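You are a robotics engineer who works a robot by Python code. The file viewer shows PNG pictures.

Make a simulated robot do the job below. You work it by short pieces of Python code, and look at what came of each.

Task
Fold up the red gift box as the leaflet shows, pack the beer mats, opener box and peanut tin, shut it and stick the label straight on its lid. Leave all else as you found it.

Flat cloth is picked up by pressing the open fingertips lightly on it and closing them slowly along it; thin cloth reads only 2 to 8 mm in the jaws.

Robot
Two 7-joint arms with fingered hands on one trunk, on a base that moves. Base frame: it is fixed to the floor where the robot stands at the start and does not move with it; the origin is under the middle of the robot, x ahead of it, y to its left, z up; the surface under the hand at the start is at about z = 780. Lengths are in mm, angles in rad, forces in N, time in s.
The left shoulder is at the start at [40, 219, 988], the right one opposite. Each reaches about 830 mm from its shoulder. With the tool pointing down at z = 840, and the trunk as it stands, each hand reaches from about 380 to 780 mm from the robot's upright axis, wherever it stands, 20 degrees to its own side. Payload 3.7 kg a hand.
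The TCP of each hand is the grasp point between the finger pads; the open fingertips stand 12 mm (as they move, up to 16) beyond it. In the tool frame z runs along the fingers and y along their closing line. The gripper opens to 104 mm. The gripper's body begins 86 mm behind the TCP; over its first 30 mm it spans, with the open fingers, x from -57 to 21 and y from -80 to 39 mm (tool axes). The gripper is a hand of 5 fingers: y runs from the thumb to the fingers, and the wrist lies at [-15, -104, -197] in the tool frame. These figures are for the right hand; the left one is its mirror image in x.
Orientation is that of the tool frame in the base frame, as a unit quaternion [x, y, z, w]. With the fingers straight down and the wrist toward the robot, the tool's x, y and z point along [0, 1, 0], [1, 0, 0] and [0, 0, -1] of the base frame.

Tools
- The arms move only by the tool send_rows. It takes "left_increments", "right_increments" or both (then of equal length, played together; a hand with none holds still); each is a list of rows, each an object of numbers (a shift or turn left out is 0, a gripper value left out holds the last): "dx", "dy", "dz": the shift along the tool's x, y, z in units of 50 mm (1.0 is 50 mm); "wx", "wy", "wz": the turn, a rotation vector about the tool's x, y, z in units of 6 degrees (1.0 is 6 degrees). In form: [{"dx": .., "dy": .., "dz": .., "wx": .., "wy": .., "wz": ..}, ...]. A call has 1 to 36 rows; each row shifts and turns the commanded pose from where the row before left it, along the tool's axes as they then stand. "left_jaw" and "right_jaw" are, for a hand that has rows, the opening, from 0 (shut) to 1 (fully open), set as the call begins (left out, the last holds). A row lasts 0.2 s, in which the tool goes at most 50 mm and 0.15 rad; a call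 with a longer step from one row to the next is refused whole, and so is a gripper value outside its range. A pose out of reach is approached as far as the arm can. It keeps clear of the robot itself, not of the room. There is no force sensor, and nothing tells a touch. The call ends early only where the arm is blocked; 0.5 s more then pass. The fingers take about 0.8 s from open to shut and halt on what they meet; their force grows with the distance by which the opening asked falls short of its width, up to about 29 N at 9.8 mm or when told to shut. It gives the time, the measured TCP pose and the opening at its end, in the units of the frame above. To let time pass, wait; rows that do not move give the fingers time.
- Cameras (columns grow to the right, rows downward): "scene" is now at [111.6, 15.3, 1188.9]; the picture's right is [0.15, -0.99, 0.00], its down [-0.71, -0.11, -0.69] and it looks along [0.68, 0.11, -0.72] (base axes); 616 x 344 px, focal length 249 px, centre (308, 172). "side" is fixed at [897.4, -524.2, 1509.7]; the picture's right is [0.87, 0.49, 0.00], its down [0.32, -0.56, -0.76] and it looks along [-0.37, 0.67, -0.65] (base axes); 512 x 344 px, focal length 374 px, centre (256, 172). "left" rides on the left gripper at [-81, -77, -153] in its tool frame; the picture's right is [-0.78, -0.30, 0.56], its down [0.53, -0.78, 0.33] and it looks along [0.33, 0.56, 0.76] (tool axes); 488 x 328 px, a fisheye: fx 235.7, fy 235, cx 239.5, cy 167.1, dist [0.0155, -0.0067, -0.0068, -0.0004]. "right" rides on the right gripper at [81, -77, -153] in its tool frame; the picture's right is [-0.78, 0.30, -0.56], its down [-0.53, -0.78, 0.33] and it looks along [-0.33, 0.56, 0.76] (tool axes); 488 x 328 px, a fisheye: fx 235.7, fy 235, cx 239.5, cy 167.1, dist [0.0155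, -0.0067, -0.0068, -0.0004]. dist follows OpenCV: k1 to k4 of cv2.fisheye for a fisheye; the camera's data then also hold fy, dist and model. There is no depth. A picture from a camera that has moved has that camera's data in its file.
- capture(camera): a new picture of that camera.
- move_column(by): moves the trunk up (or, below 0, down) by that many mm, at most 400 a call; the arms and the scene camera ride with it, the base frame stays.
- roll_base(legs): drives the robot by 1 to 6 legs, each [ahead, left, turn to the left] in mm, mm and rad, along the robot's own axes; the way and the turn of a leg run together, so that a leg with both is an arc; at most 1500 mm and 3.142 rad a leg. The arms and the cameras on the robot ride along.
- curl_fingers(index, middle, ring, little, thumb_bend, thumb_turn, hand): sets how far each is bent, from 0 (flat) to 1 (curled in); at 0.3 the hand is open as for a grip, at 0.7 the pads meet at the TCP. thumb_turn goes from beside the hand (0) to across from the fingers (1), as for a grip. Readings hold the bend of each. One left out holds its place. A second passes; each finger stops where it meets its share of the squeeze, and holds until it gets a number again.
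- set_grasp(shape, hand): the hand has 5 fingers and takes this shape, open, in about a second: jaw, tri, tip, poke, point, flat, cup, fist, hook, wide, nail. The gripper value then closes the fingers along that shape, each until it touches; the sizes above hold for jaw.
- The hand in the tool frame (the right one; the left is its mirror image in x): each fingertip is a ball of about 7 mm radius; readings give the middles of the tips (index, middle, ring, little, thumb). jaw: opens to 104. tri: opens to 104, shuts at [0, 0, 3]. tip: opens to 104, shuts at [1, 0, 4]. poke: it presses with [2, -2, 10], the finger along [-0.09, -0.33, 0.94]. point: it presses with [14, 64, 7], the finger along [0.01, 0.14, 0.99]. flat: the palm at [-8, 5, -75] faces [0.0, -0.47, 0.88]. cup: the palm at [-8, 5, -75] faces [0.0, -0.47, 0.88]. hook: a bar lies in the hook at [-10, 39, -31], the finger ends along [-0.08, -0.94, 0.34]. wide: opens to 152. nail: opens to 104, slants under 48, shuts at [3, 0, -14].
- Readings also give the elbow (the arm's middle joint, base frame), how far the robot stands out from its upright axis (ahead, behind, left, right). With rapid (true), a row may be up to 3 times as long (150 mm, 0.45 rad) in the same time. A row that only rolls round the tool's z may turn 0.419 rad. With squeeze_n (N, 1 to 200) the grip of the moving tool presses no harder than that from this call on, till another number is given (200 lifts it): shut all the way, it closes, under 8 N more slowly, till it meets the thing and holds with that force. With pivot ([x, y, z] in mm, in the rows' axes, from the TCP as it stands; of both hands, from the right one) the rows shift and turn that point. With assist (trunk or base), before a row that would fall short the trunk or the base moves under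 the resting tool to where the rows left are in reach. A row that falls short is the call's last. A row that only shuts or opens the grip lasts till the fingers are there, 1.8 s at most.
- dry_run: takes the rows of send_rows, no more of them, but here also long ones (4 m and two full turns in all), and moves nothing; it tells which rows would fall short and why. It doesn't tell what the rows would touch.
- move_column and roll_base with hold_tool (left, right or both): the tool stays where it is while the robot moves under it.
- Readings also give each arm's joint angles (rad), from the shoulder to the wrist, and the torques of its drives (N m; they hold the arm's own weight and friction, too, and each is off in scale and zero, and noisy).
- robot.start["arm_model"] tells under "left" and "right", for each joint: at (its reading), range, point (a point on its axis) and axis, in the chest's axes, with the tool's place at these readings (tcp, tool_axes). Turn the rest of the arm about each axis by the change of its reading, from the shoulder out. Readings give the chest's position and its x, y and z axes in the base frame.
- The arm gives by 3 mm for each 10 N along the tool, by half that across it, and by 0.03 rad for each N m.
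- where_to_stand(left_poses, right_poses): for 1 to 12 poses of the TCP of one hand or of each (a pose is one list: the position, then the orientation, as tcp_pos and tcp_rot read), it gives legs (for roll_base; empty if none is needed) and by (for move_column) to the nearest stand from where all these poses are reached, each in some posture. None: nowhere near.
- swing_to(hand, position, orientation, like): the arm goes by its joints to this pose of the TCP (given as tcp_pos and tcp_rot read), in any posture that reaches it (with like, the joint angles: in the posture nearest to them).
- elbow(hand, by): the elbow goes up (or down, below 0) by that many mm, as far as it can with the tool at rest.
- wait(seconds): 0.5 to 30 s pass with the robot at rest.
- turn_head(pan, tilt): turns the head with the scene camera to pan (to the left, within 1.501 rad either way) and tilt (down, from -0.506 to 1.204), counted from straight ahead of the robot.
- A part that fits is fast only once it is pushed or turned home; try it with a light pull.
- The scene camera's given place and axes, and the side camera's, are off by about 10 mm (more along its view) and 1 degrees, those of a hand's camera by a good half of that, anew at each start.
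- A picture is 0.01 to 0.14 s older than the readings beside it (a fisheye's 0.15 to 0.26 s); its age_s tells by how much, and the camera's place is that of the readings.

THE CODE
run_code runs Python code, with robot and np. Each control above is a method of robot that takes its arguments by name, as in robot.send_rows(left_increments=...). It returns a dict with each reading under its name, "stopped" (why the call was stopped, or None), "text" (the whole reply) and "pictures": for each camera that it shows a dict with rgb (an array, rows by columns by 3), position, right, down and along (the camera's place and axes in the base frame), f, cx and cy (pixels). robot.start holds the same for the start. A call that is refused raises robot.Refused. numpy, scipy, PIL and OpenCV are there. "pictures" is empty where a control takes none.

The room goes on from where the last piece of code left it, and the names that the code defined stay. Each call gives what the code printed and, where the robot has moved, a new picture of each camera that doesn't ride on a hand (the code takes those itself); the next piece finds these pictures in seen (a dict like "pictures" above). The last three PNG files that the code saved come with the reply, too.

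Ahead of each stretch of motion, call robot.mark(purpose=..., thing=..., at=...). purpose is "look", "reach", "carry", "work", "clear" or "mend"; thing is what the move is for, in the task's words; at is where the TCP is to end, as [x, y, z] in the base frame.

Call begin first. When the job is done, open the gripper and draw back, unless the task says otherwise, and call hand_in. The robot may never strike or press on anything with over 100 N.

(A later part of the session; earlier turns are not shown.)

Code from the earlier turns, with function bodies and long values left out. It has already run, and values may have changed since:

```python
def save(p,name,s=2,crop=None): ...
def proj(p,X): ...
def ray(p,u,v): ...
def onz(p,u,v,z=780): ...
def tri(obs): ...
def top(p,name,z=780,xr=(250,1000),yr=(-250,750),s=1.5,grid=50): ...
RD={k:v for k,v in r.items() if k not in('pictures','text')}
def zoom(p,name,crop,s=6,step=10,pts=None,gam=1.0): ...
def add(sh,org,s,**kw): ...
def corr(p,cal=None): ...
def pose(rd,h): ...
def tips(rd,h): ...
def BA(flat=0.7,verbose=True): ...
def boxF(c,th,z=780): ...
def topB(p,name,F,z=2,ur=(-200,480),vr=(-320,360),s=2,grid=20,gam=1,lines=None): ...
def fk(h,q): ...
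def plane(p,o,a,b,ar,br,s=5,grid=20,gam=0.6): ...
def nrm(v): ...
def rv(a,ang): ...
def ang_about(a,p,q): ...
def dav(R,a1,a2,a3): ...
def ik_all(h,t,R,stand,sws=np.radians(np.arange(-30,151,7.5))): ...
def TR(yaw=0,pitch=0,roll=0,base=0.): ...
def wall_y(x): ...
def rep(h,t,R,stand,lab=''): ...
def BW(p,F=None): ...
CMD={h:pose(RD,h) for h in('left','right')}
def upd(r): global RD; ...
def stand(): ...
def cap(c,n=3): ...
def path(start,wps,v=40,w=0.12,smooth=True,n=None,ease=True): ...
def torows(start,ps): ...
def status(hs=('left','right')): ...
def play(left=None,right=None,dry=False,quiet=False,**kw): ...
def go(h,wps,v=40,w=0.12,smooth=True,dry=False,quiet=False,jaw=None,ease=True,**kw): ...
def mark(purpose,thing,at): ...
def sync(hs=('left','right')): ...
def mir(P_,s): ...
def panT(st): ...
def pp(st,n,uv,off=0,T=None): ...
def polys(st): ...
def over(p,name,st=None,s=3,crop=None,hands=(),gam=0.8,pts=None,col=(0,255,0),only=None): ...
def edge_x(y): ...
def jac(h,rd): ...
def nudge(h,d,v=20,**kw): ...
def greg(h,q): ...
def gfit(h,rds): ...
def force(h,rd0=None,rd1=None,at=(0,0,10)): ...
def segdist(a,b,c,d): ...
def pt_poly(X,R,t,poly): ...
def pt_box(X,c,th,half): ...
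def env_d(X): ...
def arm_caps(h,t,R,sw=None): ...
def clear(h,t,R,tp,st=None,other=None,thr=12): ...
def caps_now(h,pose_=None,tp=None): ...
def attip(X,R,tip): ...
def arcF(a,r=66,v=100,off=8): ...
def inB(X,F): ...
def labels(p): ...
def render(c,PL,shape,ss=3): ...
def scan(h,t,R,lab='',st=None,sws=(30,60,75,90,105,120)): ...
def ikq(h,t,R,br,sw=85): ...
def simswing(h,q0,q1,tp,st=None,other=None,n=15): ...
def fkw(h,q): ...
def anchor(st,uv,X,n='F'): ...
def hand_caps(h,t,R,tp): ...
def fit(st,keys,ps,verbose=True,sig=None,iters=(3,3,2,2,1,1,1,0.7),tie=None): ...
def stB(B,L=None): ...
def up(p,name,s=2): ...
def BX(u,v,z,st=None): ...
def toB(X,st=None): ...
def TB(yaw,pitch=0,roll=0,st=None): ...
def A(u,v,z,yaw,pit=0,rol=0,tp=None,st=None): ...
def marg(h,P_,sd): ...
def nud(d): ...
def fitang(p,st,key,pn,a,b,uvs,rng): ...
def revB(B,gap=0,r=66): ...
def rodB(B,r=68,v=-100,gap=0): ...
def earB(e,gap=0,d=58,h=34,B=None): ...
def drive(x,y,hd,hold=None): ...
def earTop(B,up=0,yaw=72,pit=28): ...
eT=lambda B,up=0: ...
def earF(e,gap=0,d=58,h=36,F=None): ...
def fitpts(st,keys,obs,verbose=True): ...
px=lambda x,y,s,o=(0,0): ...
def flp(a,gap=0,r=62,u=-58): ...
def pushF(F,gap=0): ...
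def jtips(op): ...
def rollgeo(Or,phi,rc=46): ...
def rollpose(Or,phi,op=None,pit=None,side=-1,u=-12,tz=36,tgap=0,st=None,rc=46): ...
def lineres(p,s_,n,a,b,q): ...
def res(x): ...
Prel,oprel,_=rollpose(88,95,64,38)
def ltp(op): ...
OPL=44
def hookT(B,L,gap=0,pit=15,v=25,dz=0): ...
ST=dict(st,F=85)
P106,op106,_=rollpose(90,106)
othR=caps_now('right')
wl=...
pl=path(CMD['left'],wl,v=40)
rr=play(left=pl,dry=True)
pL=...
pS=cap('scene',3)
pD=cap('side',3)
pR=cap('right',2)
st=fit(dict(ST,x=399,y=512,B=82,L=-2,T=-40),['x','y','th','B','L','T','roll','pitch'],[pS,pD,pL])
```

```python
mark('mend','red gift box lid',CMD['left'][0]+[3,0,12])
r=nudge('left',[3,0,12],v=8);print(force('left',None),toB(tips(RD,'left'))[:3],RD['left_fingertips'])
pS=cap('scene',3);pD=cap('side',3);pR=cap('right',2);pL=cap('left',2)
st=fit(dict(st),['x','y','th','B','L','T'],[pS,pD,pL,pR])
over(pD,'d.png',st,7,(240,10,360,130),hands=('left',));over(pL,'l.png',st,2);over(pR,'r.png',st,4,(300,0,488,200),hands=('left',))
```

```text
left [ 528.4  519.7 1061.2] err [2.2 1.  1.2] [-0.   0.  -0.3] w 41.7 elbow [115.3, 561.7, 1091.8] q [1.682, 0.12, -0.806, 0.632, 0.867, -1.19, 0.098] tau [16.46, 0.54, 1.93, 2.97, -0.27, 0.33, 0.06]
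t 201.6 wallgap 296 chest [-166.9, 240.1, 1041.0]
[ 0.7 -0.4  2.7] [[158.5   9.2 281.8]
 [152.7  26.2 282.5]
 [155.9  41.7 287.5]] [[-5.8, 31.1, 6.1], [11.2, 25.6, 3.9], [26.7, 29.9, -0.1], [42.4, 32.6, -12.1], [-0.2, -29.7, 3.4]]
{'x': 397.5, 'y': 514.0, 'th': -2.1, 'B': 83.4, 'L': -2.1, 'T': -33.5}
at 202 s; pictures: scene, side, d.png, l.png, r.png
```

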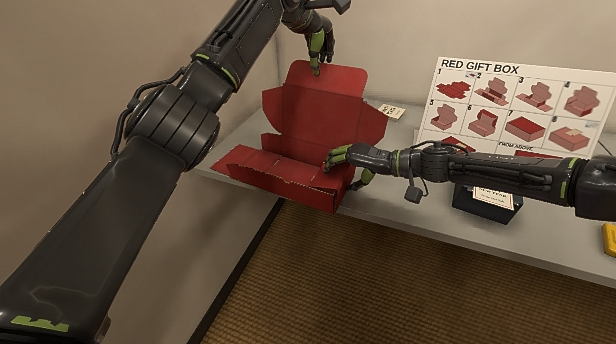

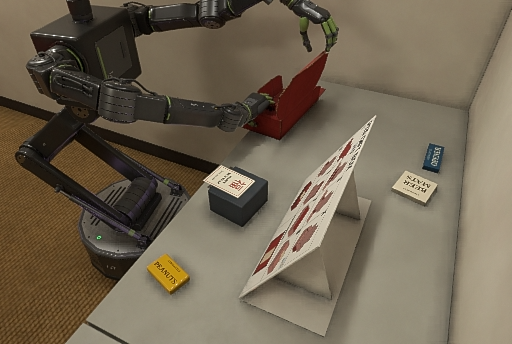

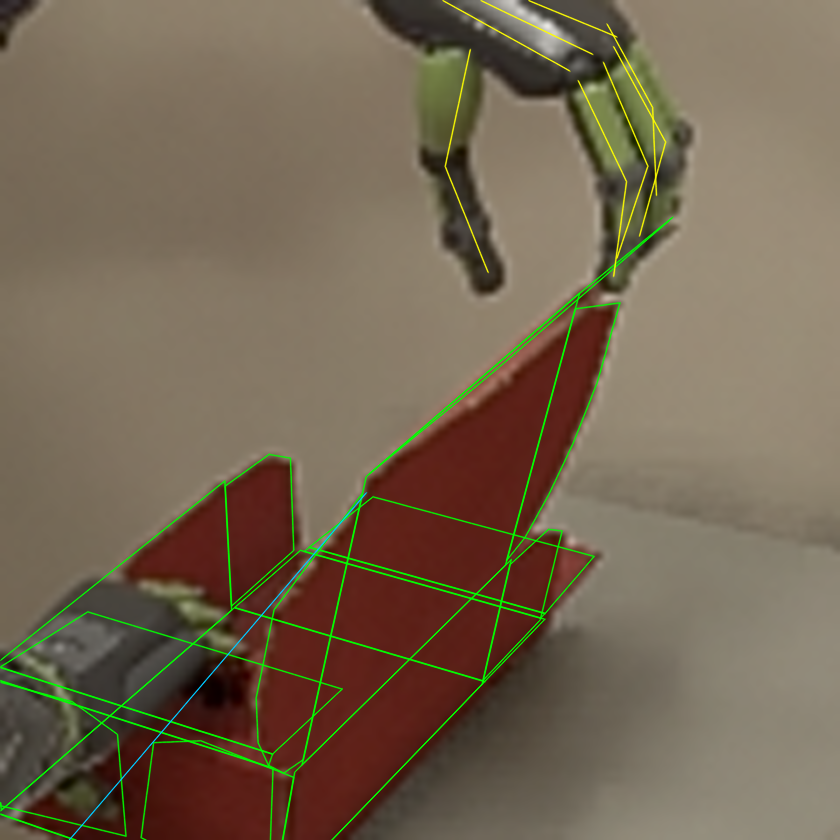

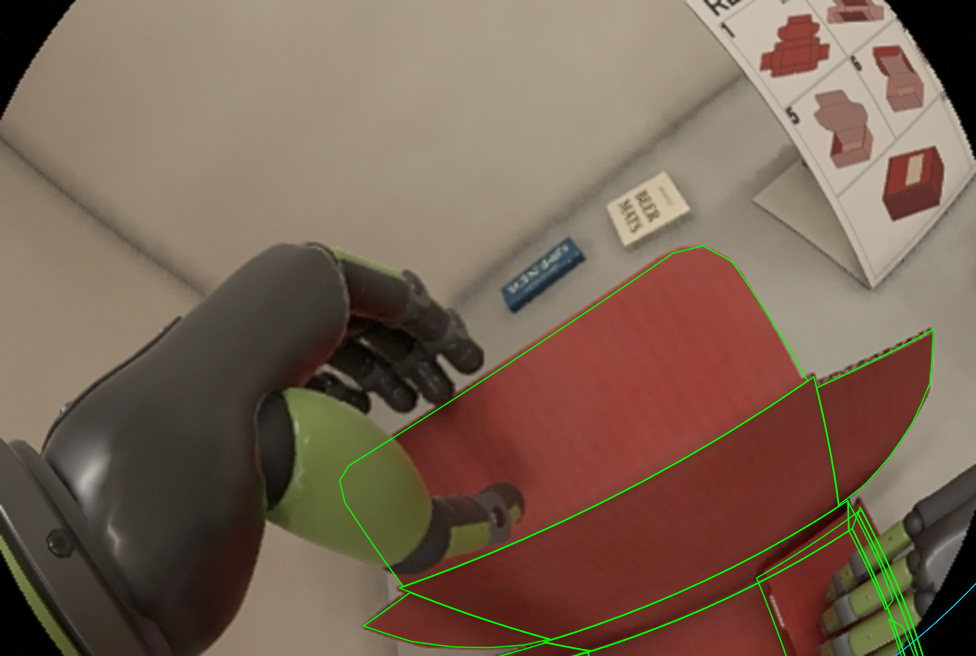

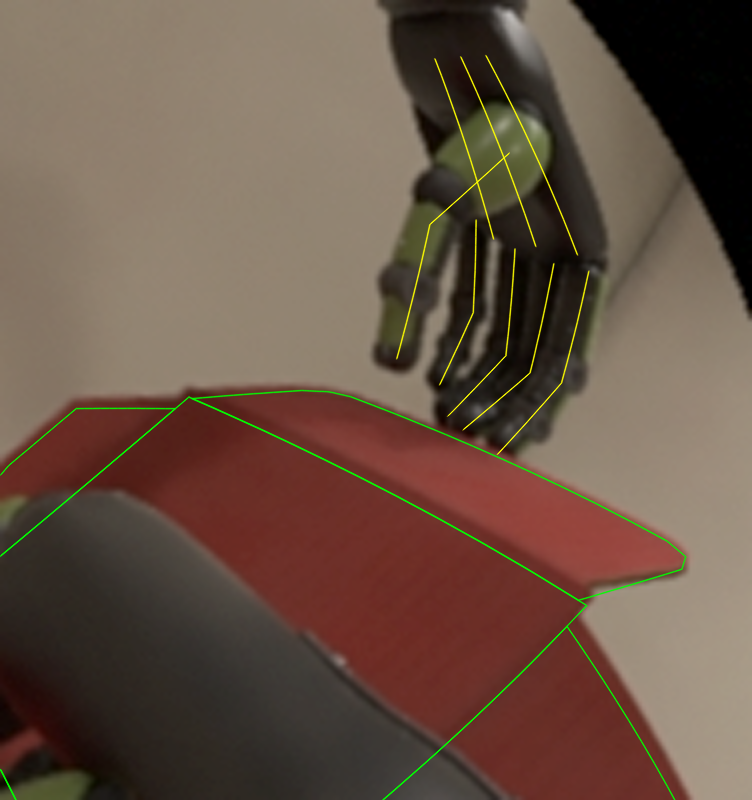

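```python
ST=dict(st,x=399.2,y=514.2);print(toB(tips(RD,'right'))[[1,4]],RD['right_width'])
eu=BX(1,0,0)-BX(0,0,0)
mark('work','red gift box right inner wall',rollpose(90,135)[0][0])
r=nudge('left',-eu*30+[0,0,4.5],v=12,quiet=True);print(force('left',None))
for ph in(120,135):
    P_,op,pit=rollpose(90,ph,tgap=1.5);r=play(right=path(CMD['right'],[P_],n=2,ease=False),right_jaw=op/104,quiet=True);print(ph,round(op,1),RD['right_width'],toB(tips(RD,'right'))[[1,4]].tolist(),force('right',None))
    if RD['right_width']>op+5: break
status()
pS=cap('scene',2);pD=cap('side',2);pR=cap('right',1);pL=cap('left',1)
st=fit(dict(ST,Or=90,Sr=60,Ir=75,B=89),['x','y','th','B','L','T'],[pS,pD,pL])
over(pR,'r.png',st,2);over(pS,'s.png',st,6,(240,100,420,250));over(pL,'l.png',st,2)
```

```text
[[   2.1  -74.1   76.7]
 [  -7.8 -131.1   36.5]] 54.4
[ 1.8 -0.3  4.2]
120 50.9 46.3 [[0.6, -70.3, 63.1], [-9.9, -125.8, 37.1]] [-1.5 -4.   2.4]
135 41.7 40.9 [[0.3, -75.1, 54.0], [-9.5, -127.0, 39.1]] [-0.7 -3.1  2.3]
left [ 496.4  519.9 1066.4] err [0.1 0.1 2. ] [ 0.  -0.  -0.2] w 42.7 elbow [103.4, 595.0, 1069.0] q [1.62, 0.237, -0.82, 0.918, 0.869, -1.297, 0.222] tau [14.56, 0.59, 2.16, 2.45, -0.09, 0.06, 0.01]
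right [385.4 411.5 830.8] err [2.1 0.6 0.3] [-0.1 -0.3  0.1] w 40.9 elbow [229.7, 48.3, 1123.6] q [1.885, 0.241, -2.368, 1.25, 0.258, 0.489, 1.585] tau [17.06, -0.57, 6.46, -3.21, 0.56, -0.24, 0.08]
t 204.6 wallgap 262 chest [-166.5, 242.7, 1041.6]
{'x': 400.0, 'y': 518.7, 'th': -2.7, 'B': 89.3, 'L': -1.0, 'T': -37.7}
at 205 s; pictures: scene, side, r.png, s.png, l.png
```

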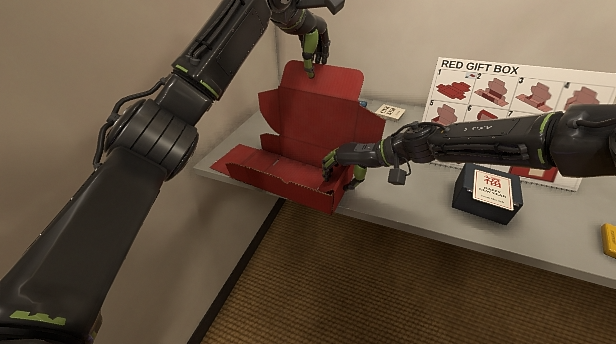

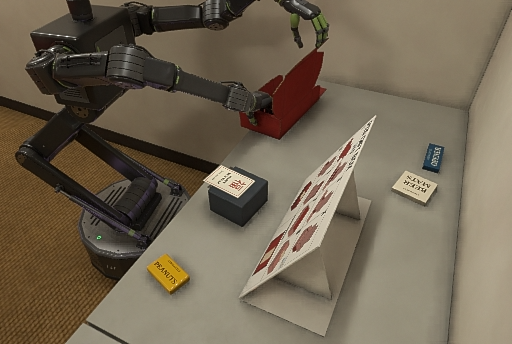

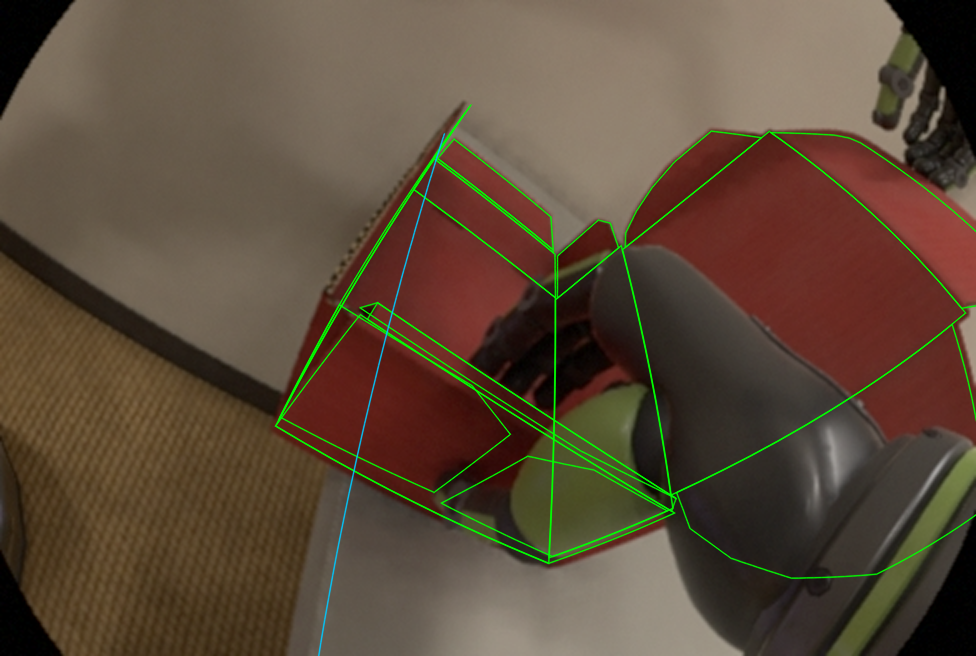

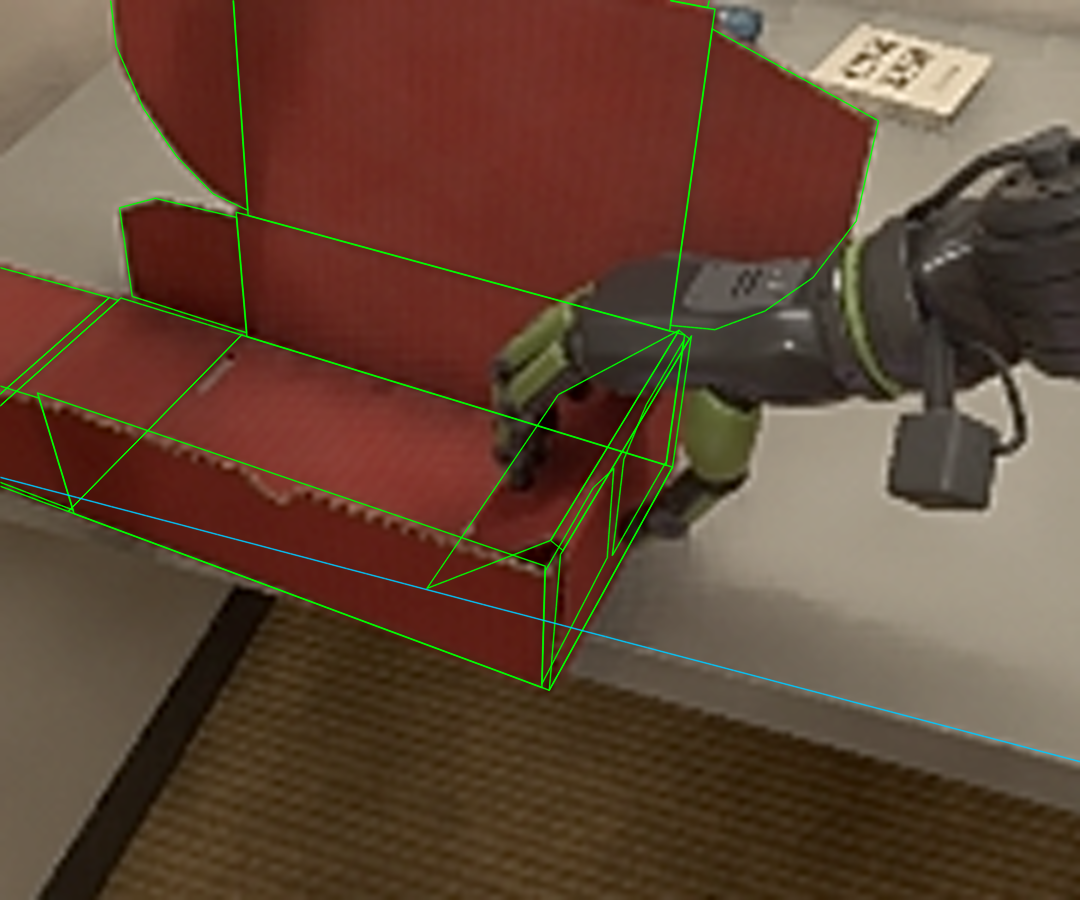

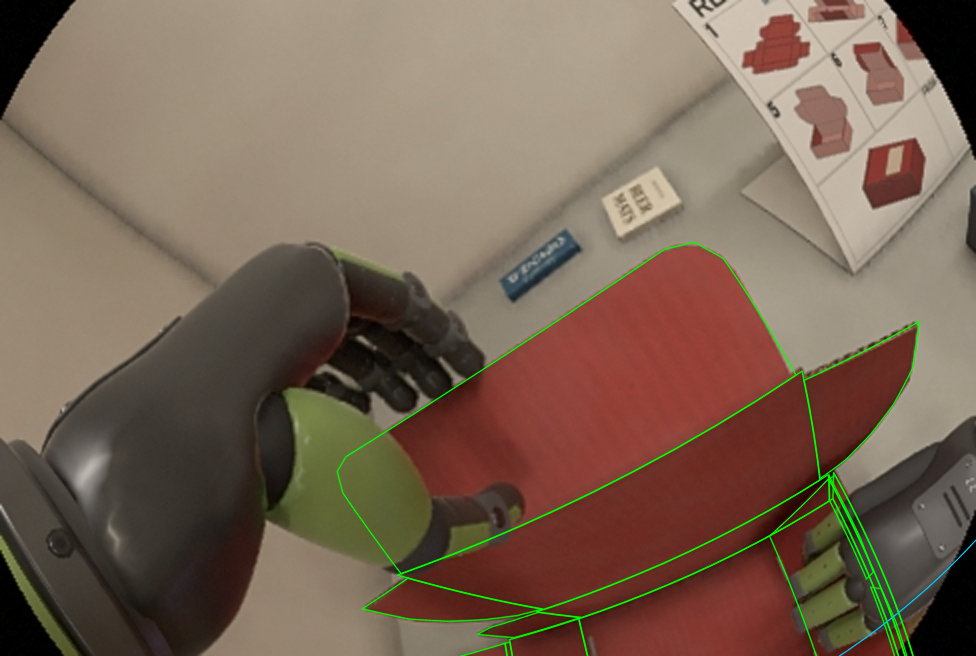

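```python
ST=dict(st,y=516.5,th=-2.4)
mark('work','red gift box right inner wall',rollpose(90,180)[0][0])
for ph in(150,165,180):
    P_,op,pit=rollpose(90,ph,tgap=0.5,tz=34);r=play(right=path(CMD['right'],[P_],n=2,ease=False),right_jaw=op/104,quiet=True);print(ph,round(op,1),RD['right_width'],toB(tips(RD,'right'))[[1,4]].tolist(),force('right',None))
    if RD['right_width']>op+6: break
status()
pS=cap('scene',2);pD=cap('side',2);pR=cap('right',2);pL=cap('left',2)
st=fit(dict(ST,Or=90,Sr=88,Ir=92),['x','y','th','B','L','T'],[pS,pD,pL])
over(pR,'r.png',st,2);save(pS,'s.png',9,(270,130,390,230));save(pL,'l.png',6,(340,200,488,328))
```

```text
150 31.0 32.7 [[0.7, -83.4, 46.1], [-11.0, -125.3, 38.0]] [-1.2 -5.   6.2]
165 19.9 27.3 [[0.6, -86.6, 42.1], [-10.1, -125.4, 40.2]] [-1.   0.8 10.8]
left [ 496.1  520.3 1065.6] err [-0.2  0.5  1.2] [ 0.1  0.  -0.3] w 43.2 elbow [105.6, 594.3, 1069.6] q [1.628, 0.23, -0.82, 0.901, 0.873, -1.297, 0.213] tau [15.48, 0.25, 2.78, 1.79, -0.23, 0.23, -0.07]
right [385.1 409.8 825.3] err [1.8 4.1 4.2] [ 0.6 -0.2 -0. ] w 27.3 elbow [219.5, 95.1, 1144.0] q [1.958, 0.093, -2.464, 1.145, 0.007, 0.595, 1.955] tau [12.5, 1.17, 2.21, -2.07, -0.64, -0.19, 0.0]
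t 206.7 wallgap 263 chest [-167.9, 242.5, 1039.2]
{'x': 400.5, 'y': 520.7, 'th': -3.2, 'B': 89.2, 'L': -0.3, 'T': -37.3}
at 207 s; pictures: scene, side, r.png, s.png, l.png
```

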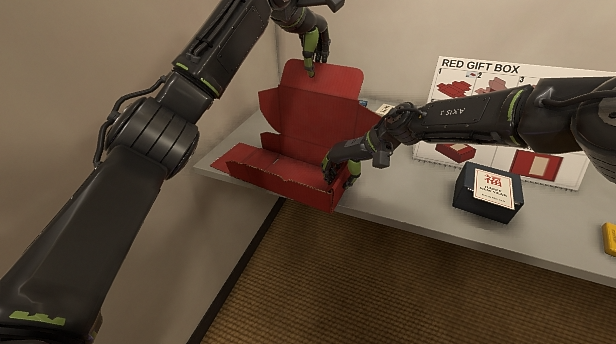

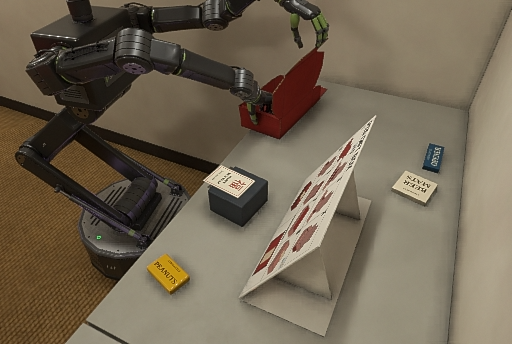

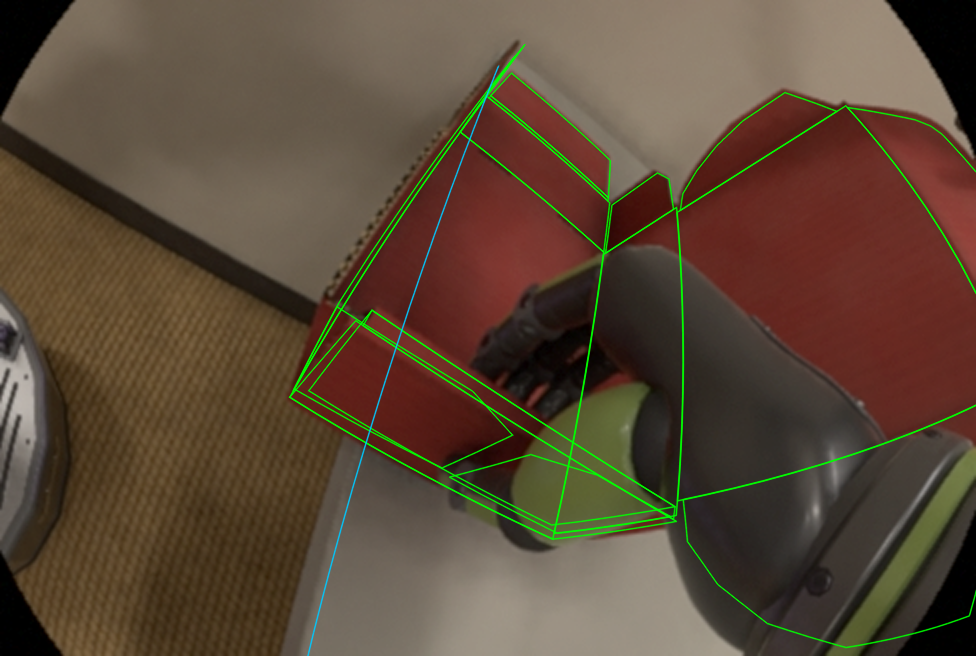

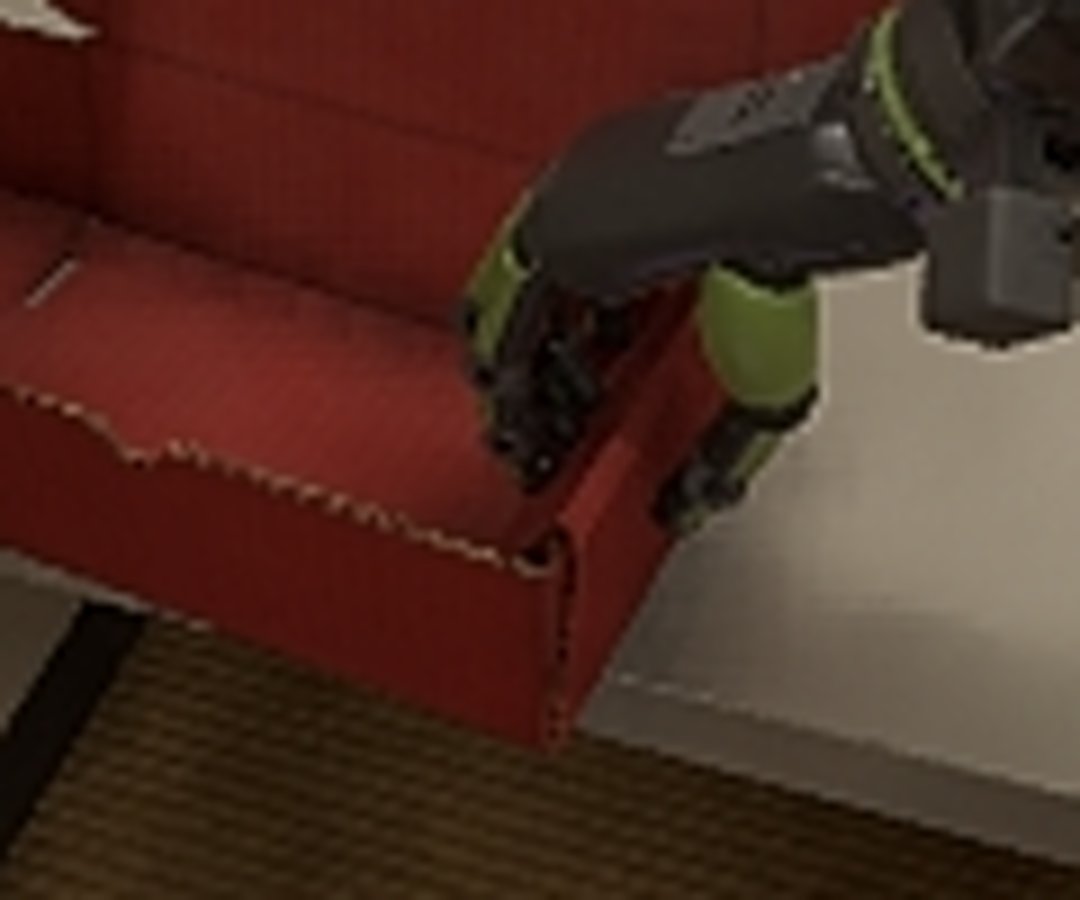

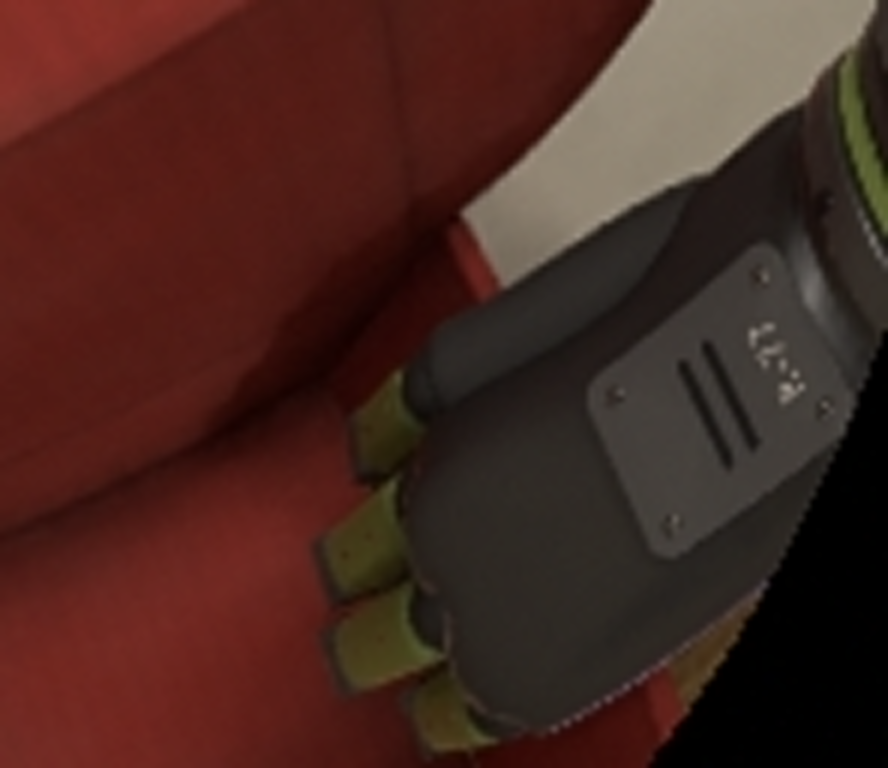

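```python
pS=cap('scene',6);pD=cap('side',6);pR=cap('right',4);pL=cap('left',4)
zoom(pR,'r.png',(135,120,255,220),9,10,gam=0.6);zoom(pS,'s.png',(315,165,355,220),18,5,gam=0.65);zoom(pD,'d.png',(232,85,300,145),14,5,gam=0.65)
print(RD['right_fingertips'],toB(tips(RD,'right'),st))
```

```text
[[6.5, 20.4, 3.2], [-11.0, 20.7, 2.9], [-27.0, 19.7, -0.9], [-43.0, 18.7, -12.0], [-0.3, -18.2, 1.7]] [[ -15.8  -91.3   41.7]
 [   1.7  -90.7   42. ]
 [  17.7  -91.8   45.8]
 [  33.7  -93.4   56.8]
 [  -8.5 -129.8   40.2]]
at 207 s; pictures: r.png, s.png, d.png
```

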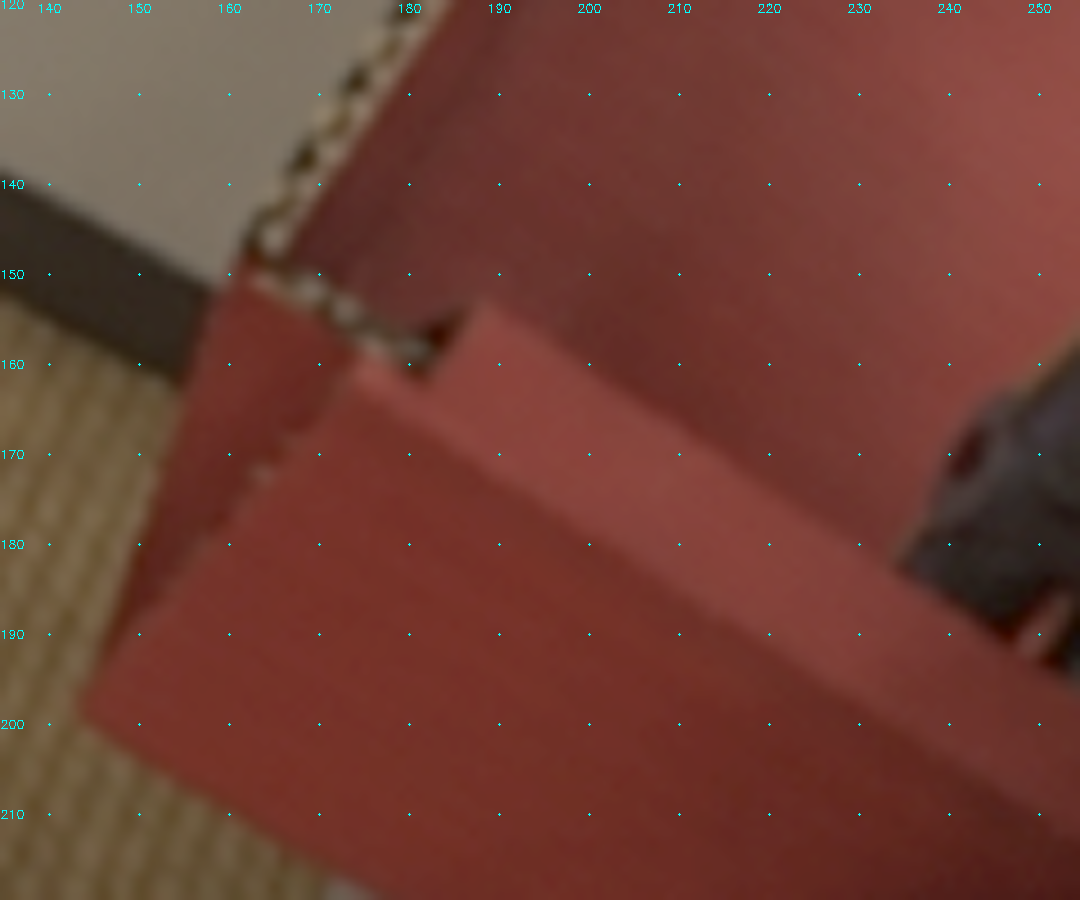

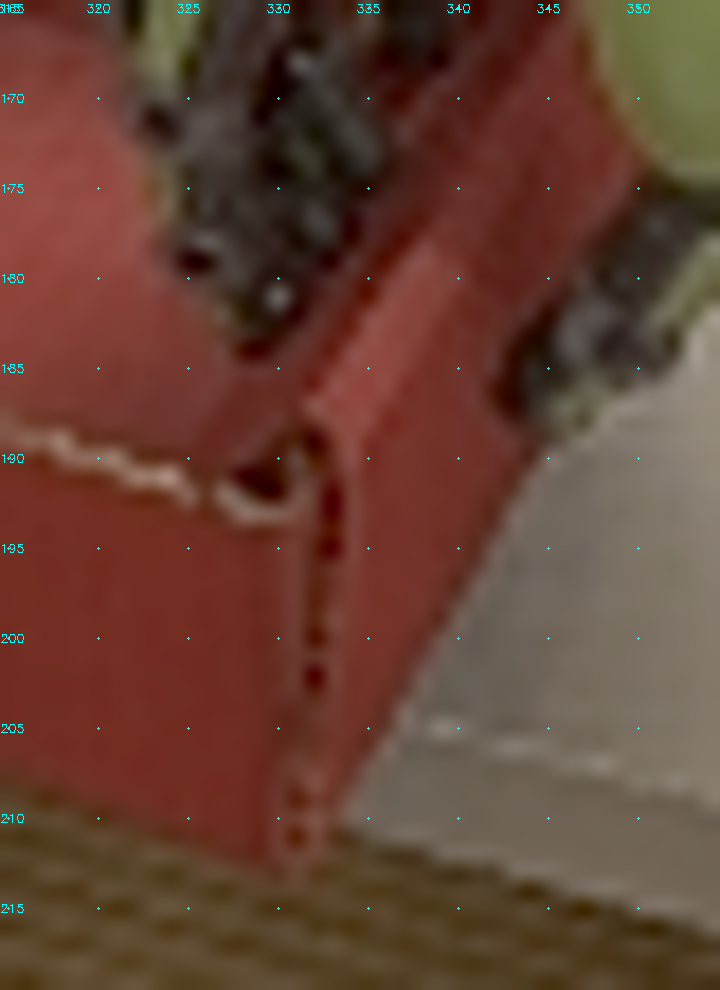

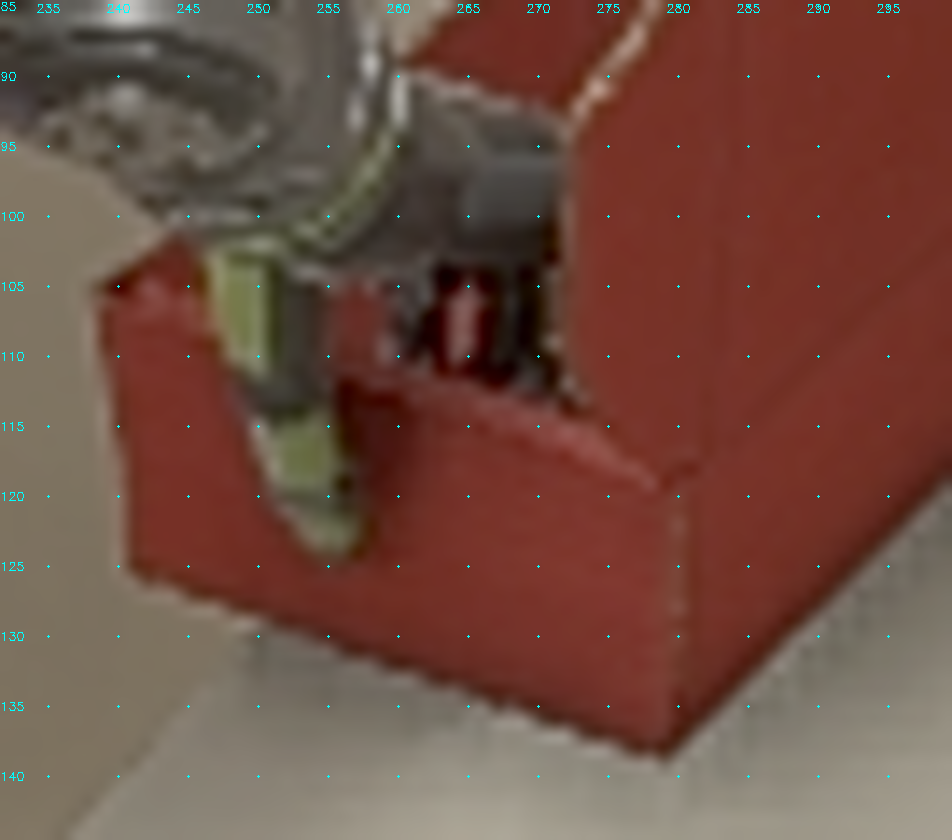

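```python
ST=dict(st)
t_,R_=pose(RD,'right');ev=BX(0,1,0)-BX(0,0,0)
r=play(right=path(CMD['right'],[(t_-ev*5+[0,0,-1],TB(90,0,0))],n=3,ease=False),right_jaw=0.0)
print(RD['right_width'],toB(tips(RD,'right')).tolist(),force('right',None))
pS=cap('scene',3);pD=cap('side',3);pR=cap('right',2);pL=cap('left',2)
st=fit(ST,['x','y','th','B','L','T'],[pS,pD,pL])
zoom(pR,'r.png',(125,110,275,240),7,10,gam=0.6);zoom(pS,'s.png',(310,160,365,220),16,5,gam=0.65)
```

```text
right [385.8 410.2 825.2] err [1.  5.4 0.9] [ 1.  -0.3  0.2] w 24.7 elbow [215.8, 102.0, 1144.4] q [1.958, 0.072, -2.447, 1.119, -0.112, 0.625, 2.079] tau [15.26, 1.29, 2.62, -3.85, -0.47, -0.16, 0.13]
t 207.8 wallgap 263 chest [-167.6, 242.5, 1038.9]
24.7 [[-13.7, -92.2, 40.7], [2.6, -90.5, 40.8], [18.6, -92.1, 44.0], [34.6, -92.8, 55.7], [-8.0, -129.5, 41.1]] [-1.   2.2  5.9]
{'x': 401.3, 'y': 520.1, 'th': -3.1, 'B': 90.0, 'L': -2.0, 'T': -35.3}
at 208 s; pictures: scene, side, r.png, s.png
```

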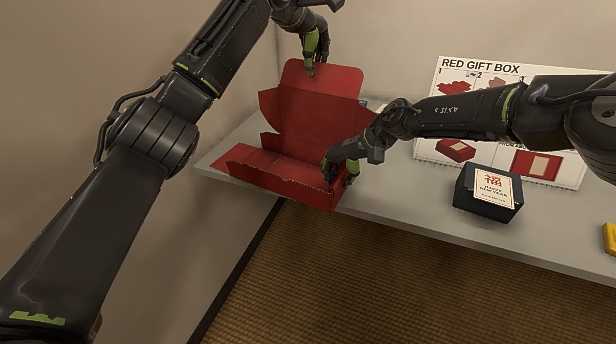

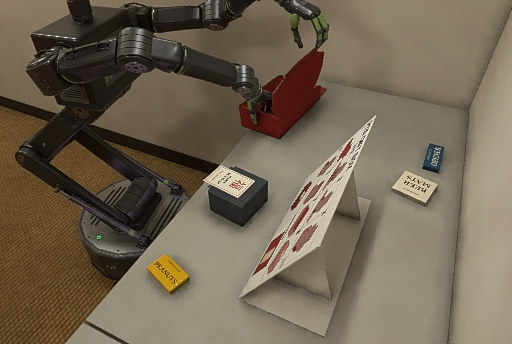

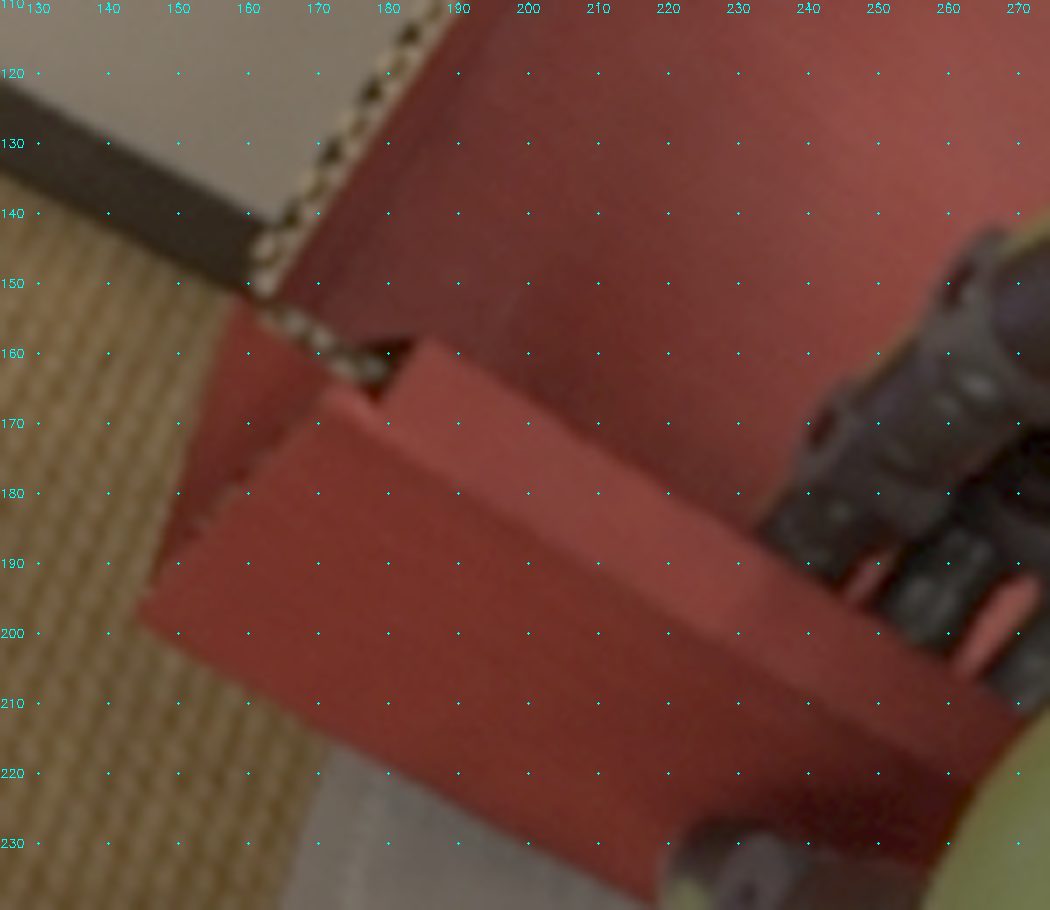

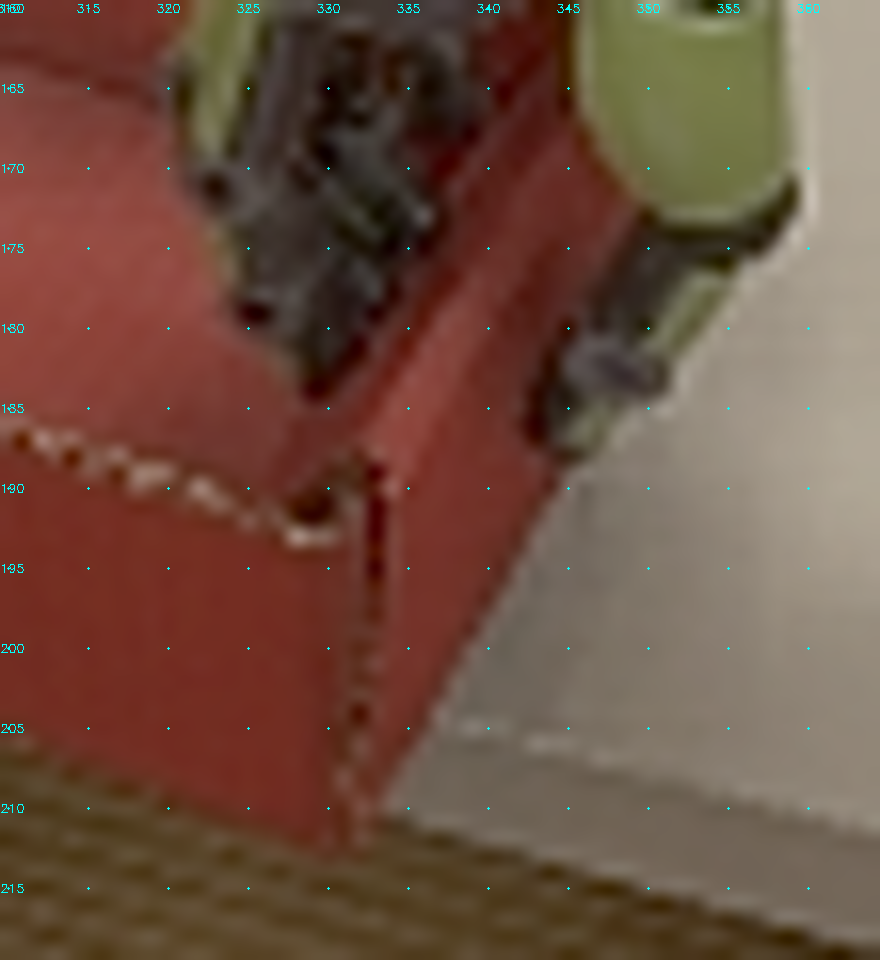

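```python
print(RD['right_bend'])
r=upd(robot.curl_fingers(index=0.74,middle=0.74,ring=0.74,little=0.7,thumb_bend=0.7,hand='right'))
print(RD['right_bend'],RD['right_width'],toB(tips(RD,'right')).tolist(),force('right',None));print(r['text'][:300])
r=upd(robot.wait(seconds=1.0))
print(RD['right_bend'],RD['right_width'],toB(tips(RD,'right')).tolist(),force('right',None));status(['right'])
pS=cap('scene',3);pR=cap('right',2)
zoom(pR,'r.png',(125,110,275,240),7,10,gam=0.6);zoom(pS,'s.png',(310,160,365,220),16,5,gam=0.65)
```

```text
[0.62, 0.6, 0.61, 0.63, 0.61, 1.0]
[0.62, 0.62, 0.67, 0.7, 0.7, 1.0] 23.3 [[-15.1, -96.1, 42.7], [2.8, -95.6, 41.0], [19.4, -98.7, 47.8], [35.2, -102.4, 59.8], [-7.2, -133.4, 40.7]] [-0.8  1.  10.9]
time: 208.9
left_tcp_pos: [498.2, 521.0, 1063.6]
left_tcp_rot: [0.714, 0.688, 0.088, 0.092]
left_width: 43.7
left_shape: jaw
left_bend: [0.53, 0.53, 0.53, 0.53, 0.54, 1.0]
left_fingertips: [[-6.8, 29.7, 4.2], [9.6, 29.6, 4.2], [26.7, 29.9, -0.1], [42.4, 32.6, -12.1], [-0.2, -29.7, 3.4]]
left_joint a
[0.62, 0.62, 0.68, 0.7, 0.7, 1.0] 23.1 [[-15.2, -96.4, 42.3], [4.2, -96.5, 41.5], [19.4, -99.6, 49.4], [34.9, -101.7, 60.9], [-7.2, -134.7, 40.7]] [-0.7  2.4 11.6]
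right [386.  410.3 829.9] err [1.2 5.5 5.6] [ 0.7 -0.6  0.2] w 23.1 elbow [215.8, 99.7, 1146.4] q [1.967, 0.066, -2.45, 1.112, -0.113, 0.635, 2.084] tau [11.89, 1.85, 1.21, -1.77, -0.74, 0.09, 0.11]
t 209.9 wallgap 262 chest [-167.9, 242.8, 1038.9]
at 210 s; pictures: scene, side, r.png, s.png
```

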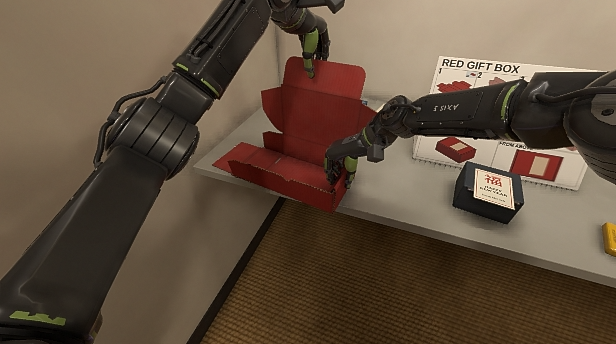

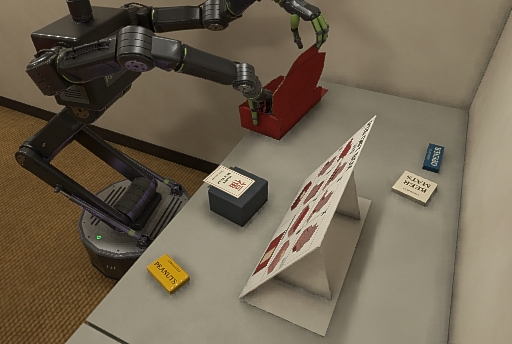

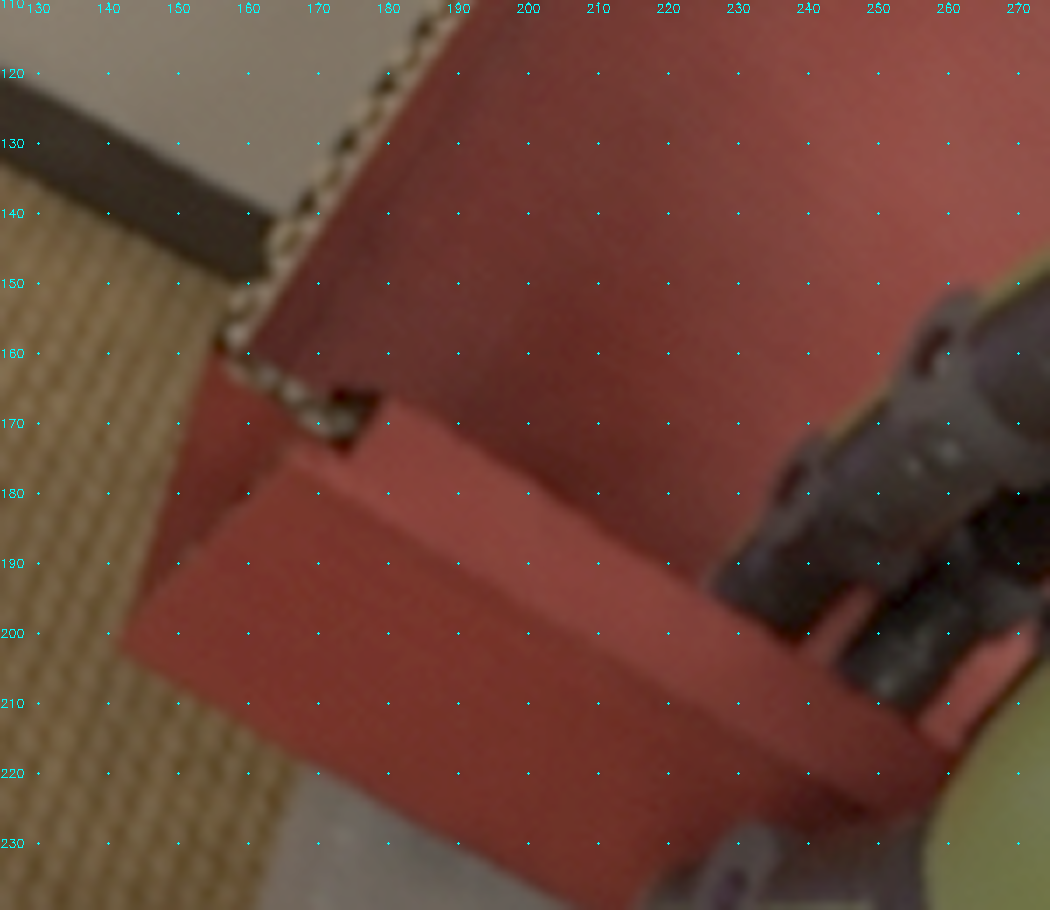

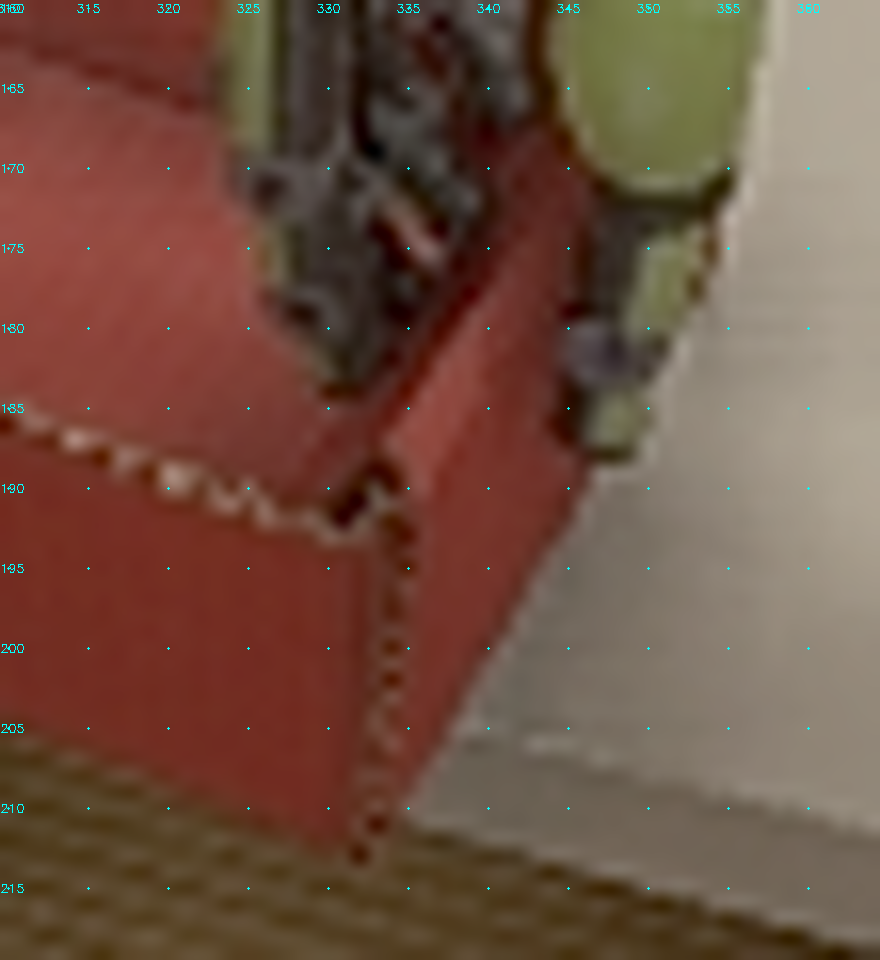

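```python
pD=cap('side',3);pL=cap('left',2)
st=fit(dict(ST,Sr=45,Ir=112),['x','y','th','B','L','T'],[pS,pD,pL]);ST=dict(st)
print(toB(tips(RD,'right')))
OPT=45;thb=jtips(OPT)[4]
def thumbAt(w,z,pit=-4,u=-4): return attip(BX(u,-w,z),TB(90,pit,0),thb)
p0=thumbAt(130.5,42,0,-8)
pr=path(CMD['right'],[p0],n=2,ease=False)
pr2=path(p0,[thumbAt(130.5,76),thumbAt(128.5,84),thumbAt(123,90),thumbAt(118.5,91.5)],v=9)
print(clear('right',*pr2[-1],jtips(OPT),dict(ST,Sr=45,Ir=70),caps_now('left'),thr=20))
rr=play(right=pr+pr2,dry=True)
mark('mend','red gift box right wall spacer',pr2[-1][0])
r=play(right=pr,right_jaw=OPT/104);print(toB(tips(RD,'right'))[[1,4]],force('right',None))
pS=cap('scene',2);st=fit(dict(ST,Ir=85),['x','y','th','B','L','T'],[pS,cap('side',2),cap('left',1)])
```

```text
{'x': 403.1, 'y': 515.6, 'th': -3.9, 'B': 88.0, 'L': 0.2, 'T': -27.0}
[[ -17.1  -91.7   42.3]
 [   2.3  -91.6   41.6]
 [  17.5  -94.5   49.4]
 [  33.1  -96.5   60.9]
 [  -8.7 -129.9   40.7]]
ft/Ir:1 ft/Sr:1 ft/Or:5 ft/eFr:17 f1/Ir:20
every row is in reach
right fingertips at the last pose, as now bent (base frame): [[387.0, 443.0, 866.0], [406.0, 443.0, 865.0], [422.0, 439.0, 873.0], [437.0, 437.0, 884.0], [393.0, 406.0, 868.0]]
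right [389.  416.3 825.5] err [ 0.7 -0.3 -1.2] [ 0.1 -0.1  0.3] w 46.8 elbow [217.1, 104.3, 1137.1] q [1.937, 0.052, -2.424, 1.07, -0.169, 0.651, 2.135] tau [18.73, 0.83, 5.22, -4.41, 0.55, -0.56, 0.16]
t 211.5 wallgap 263 chest [-166.4, 242.1, 1040.4]
[[   4.1  -67.6   39.8]
 [  -6.7 -125.7   43.4]] [ 0.1 -0.9  0.1]
{'x': 404.6, 'y': 521.1, 'th': -3.7, 'B': 87.8, 'L': 0.6, 'T': -25.2}
at 212 s; pictures: scene, side
```

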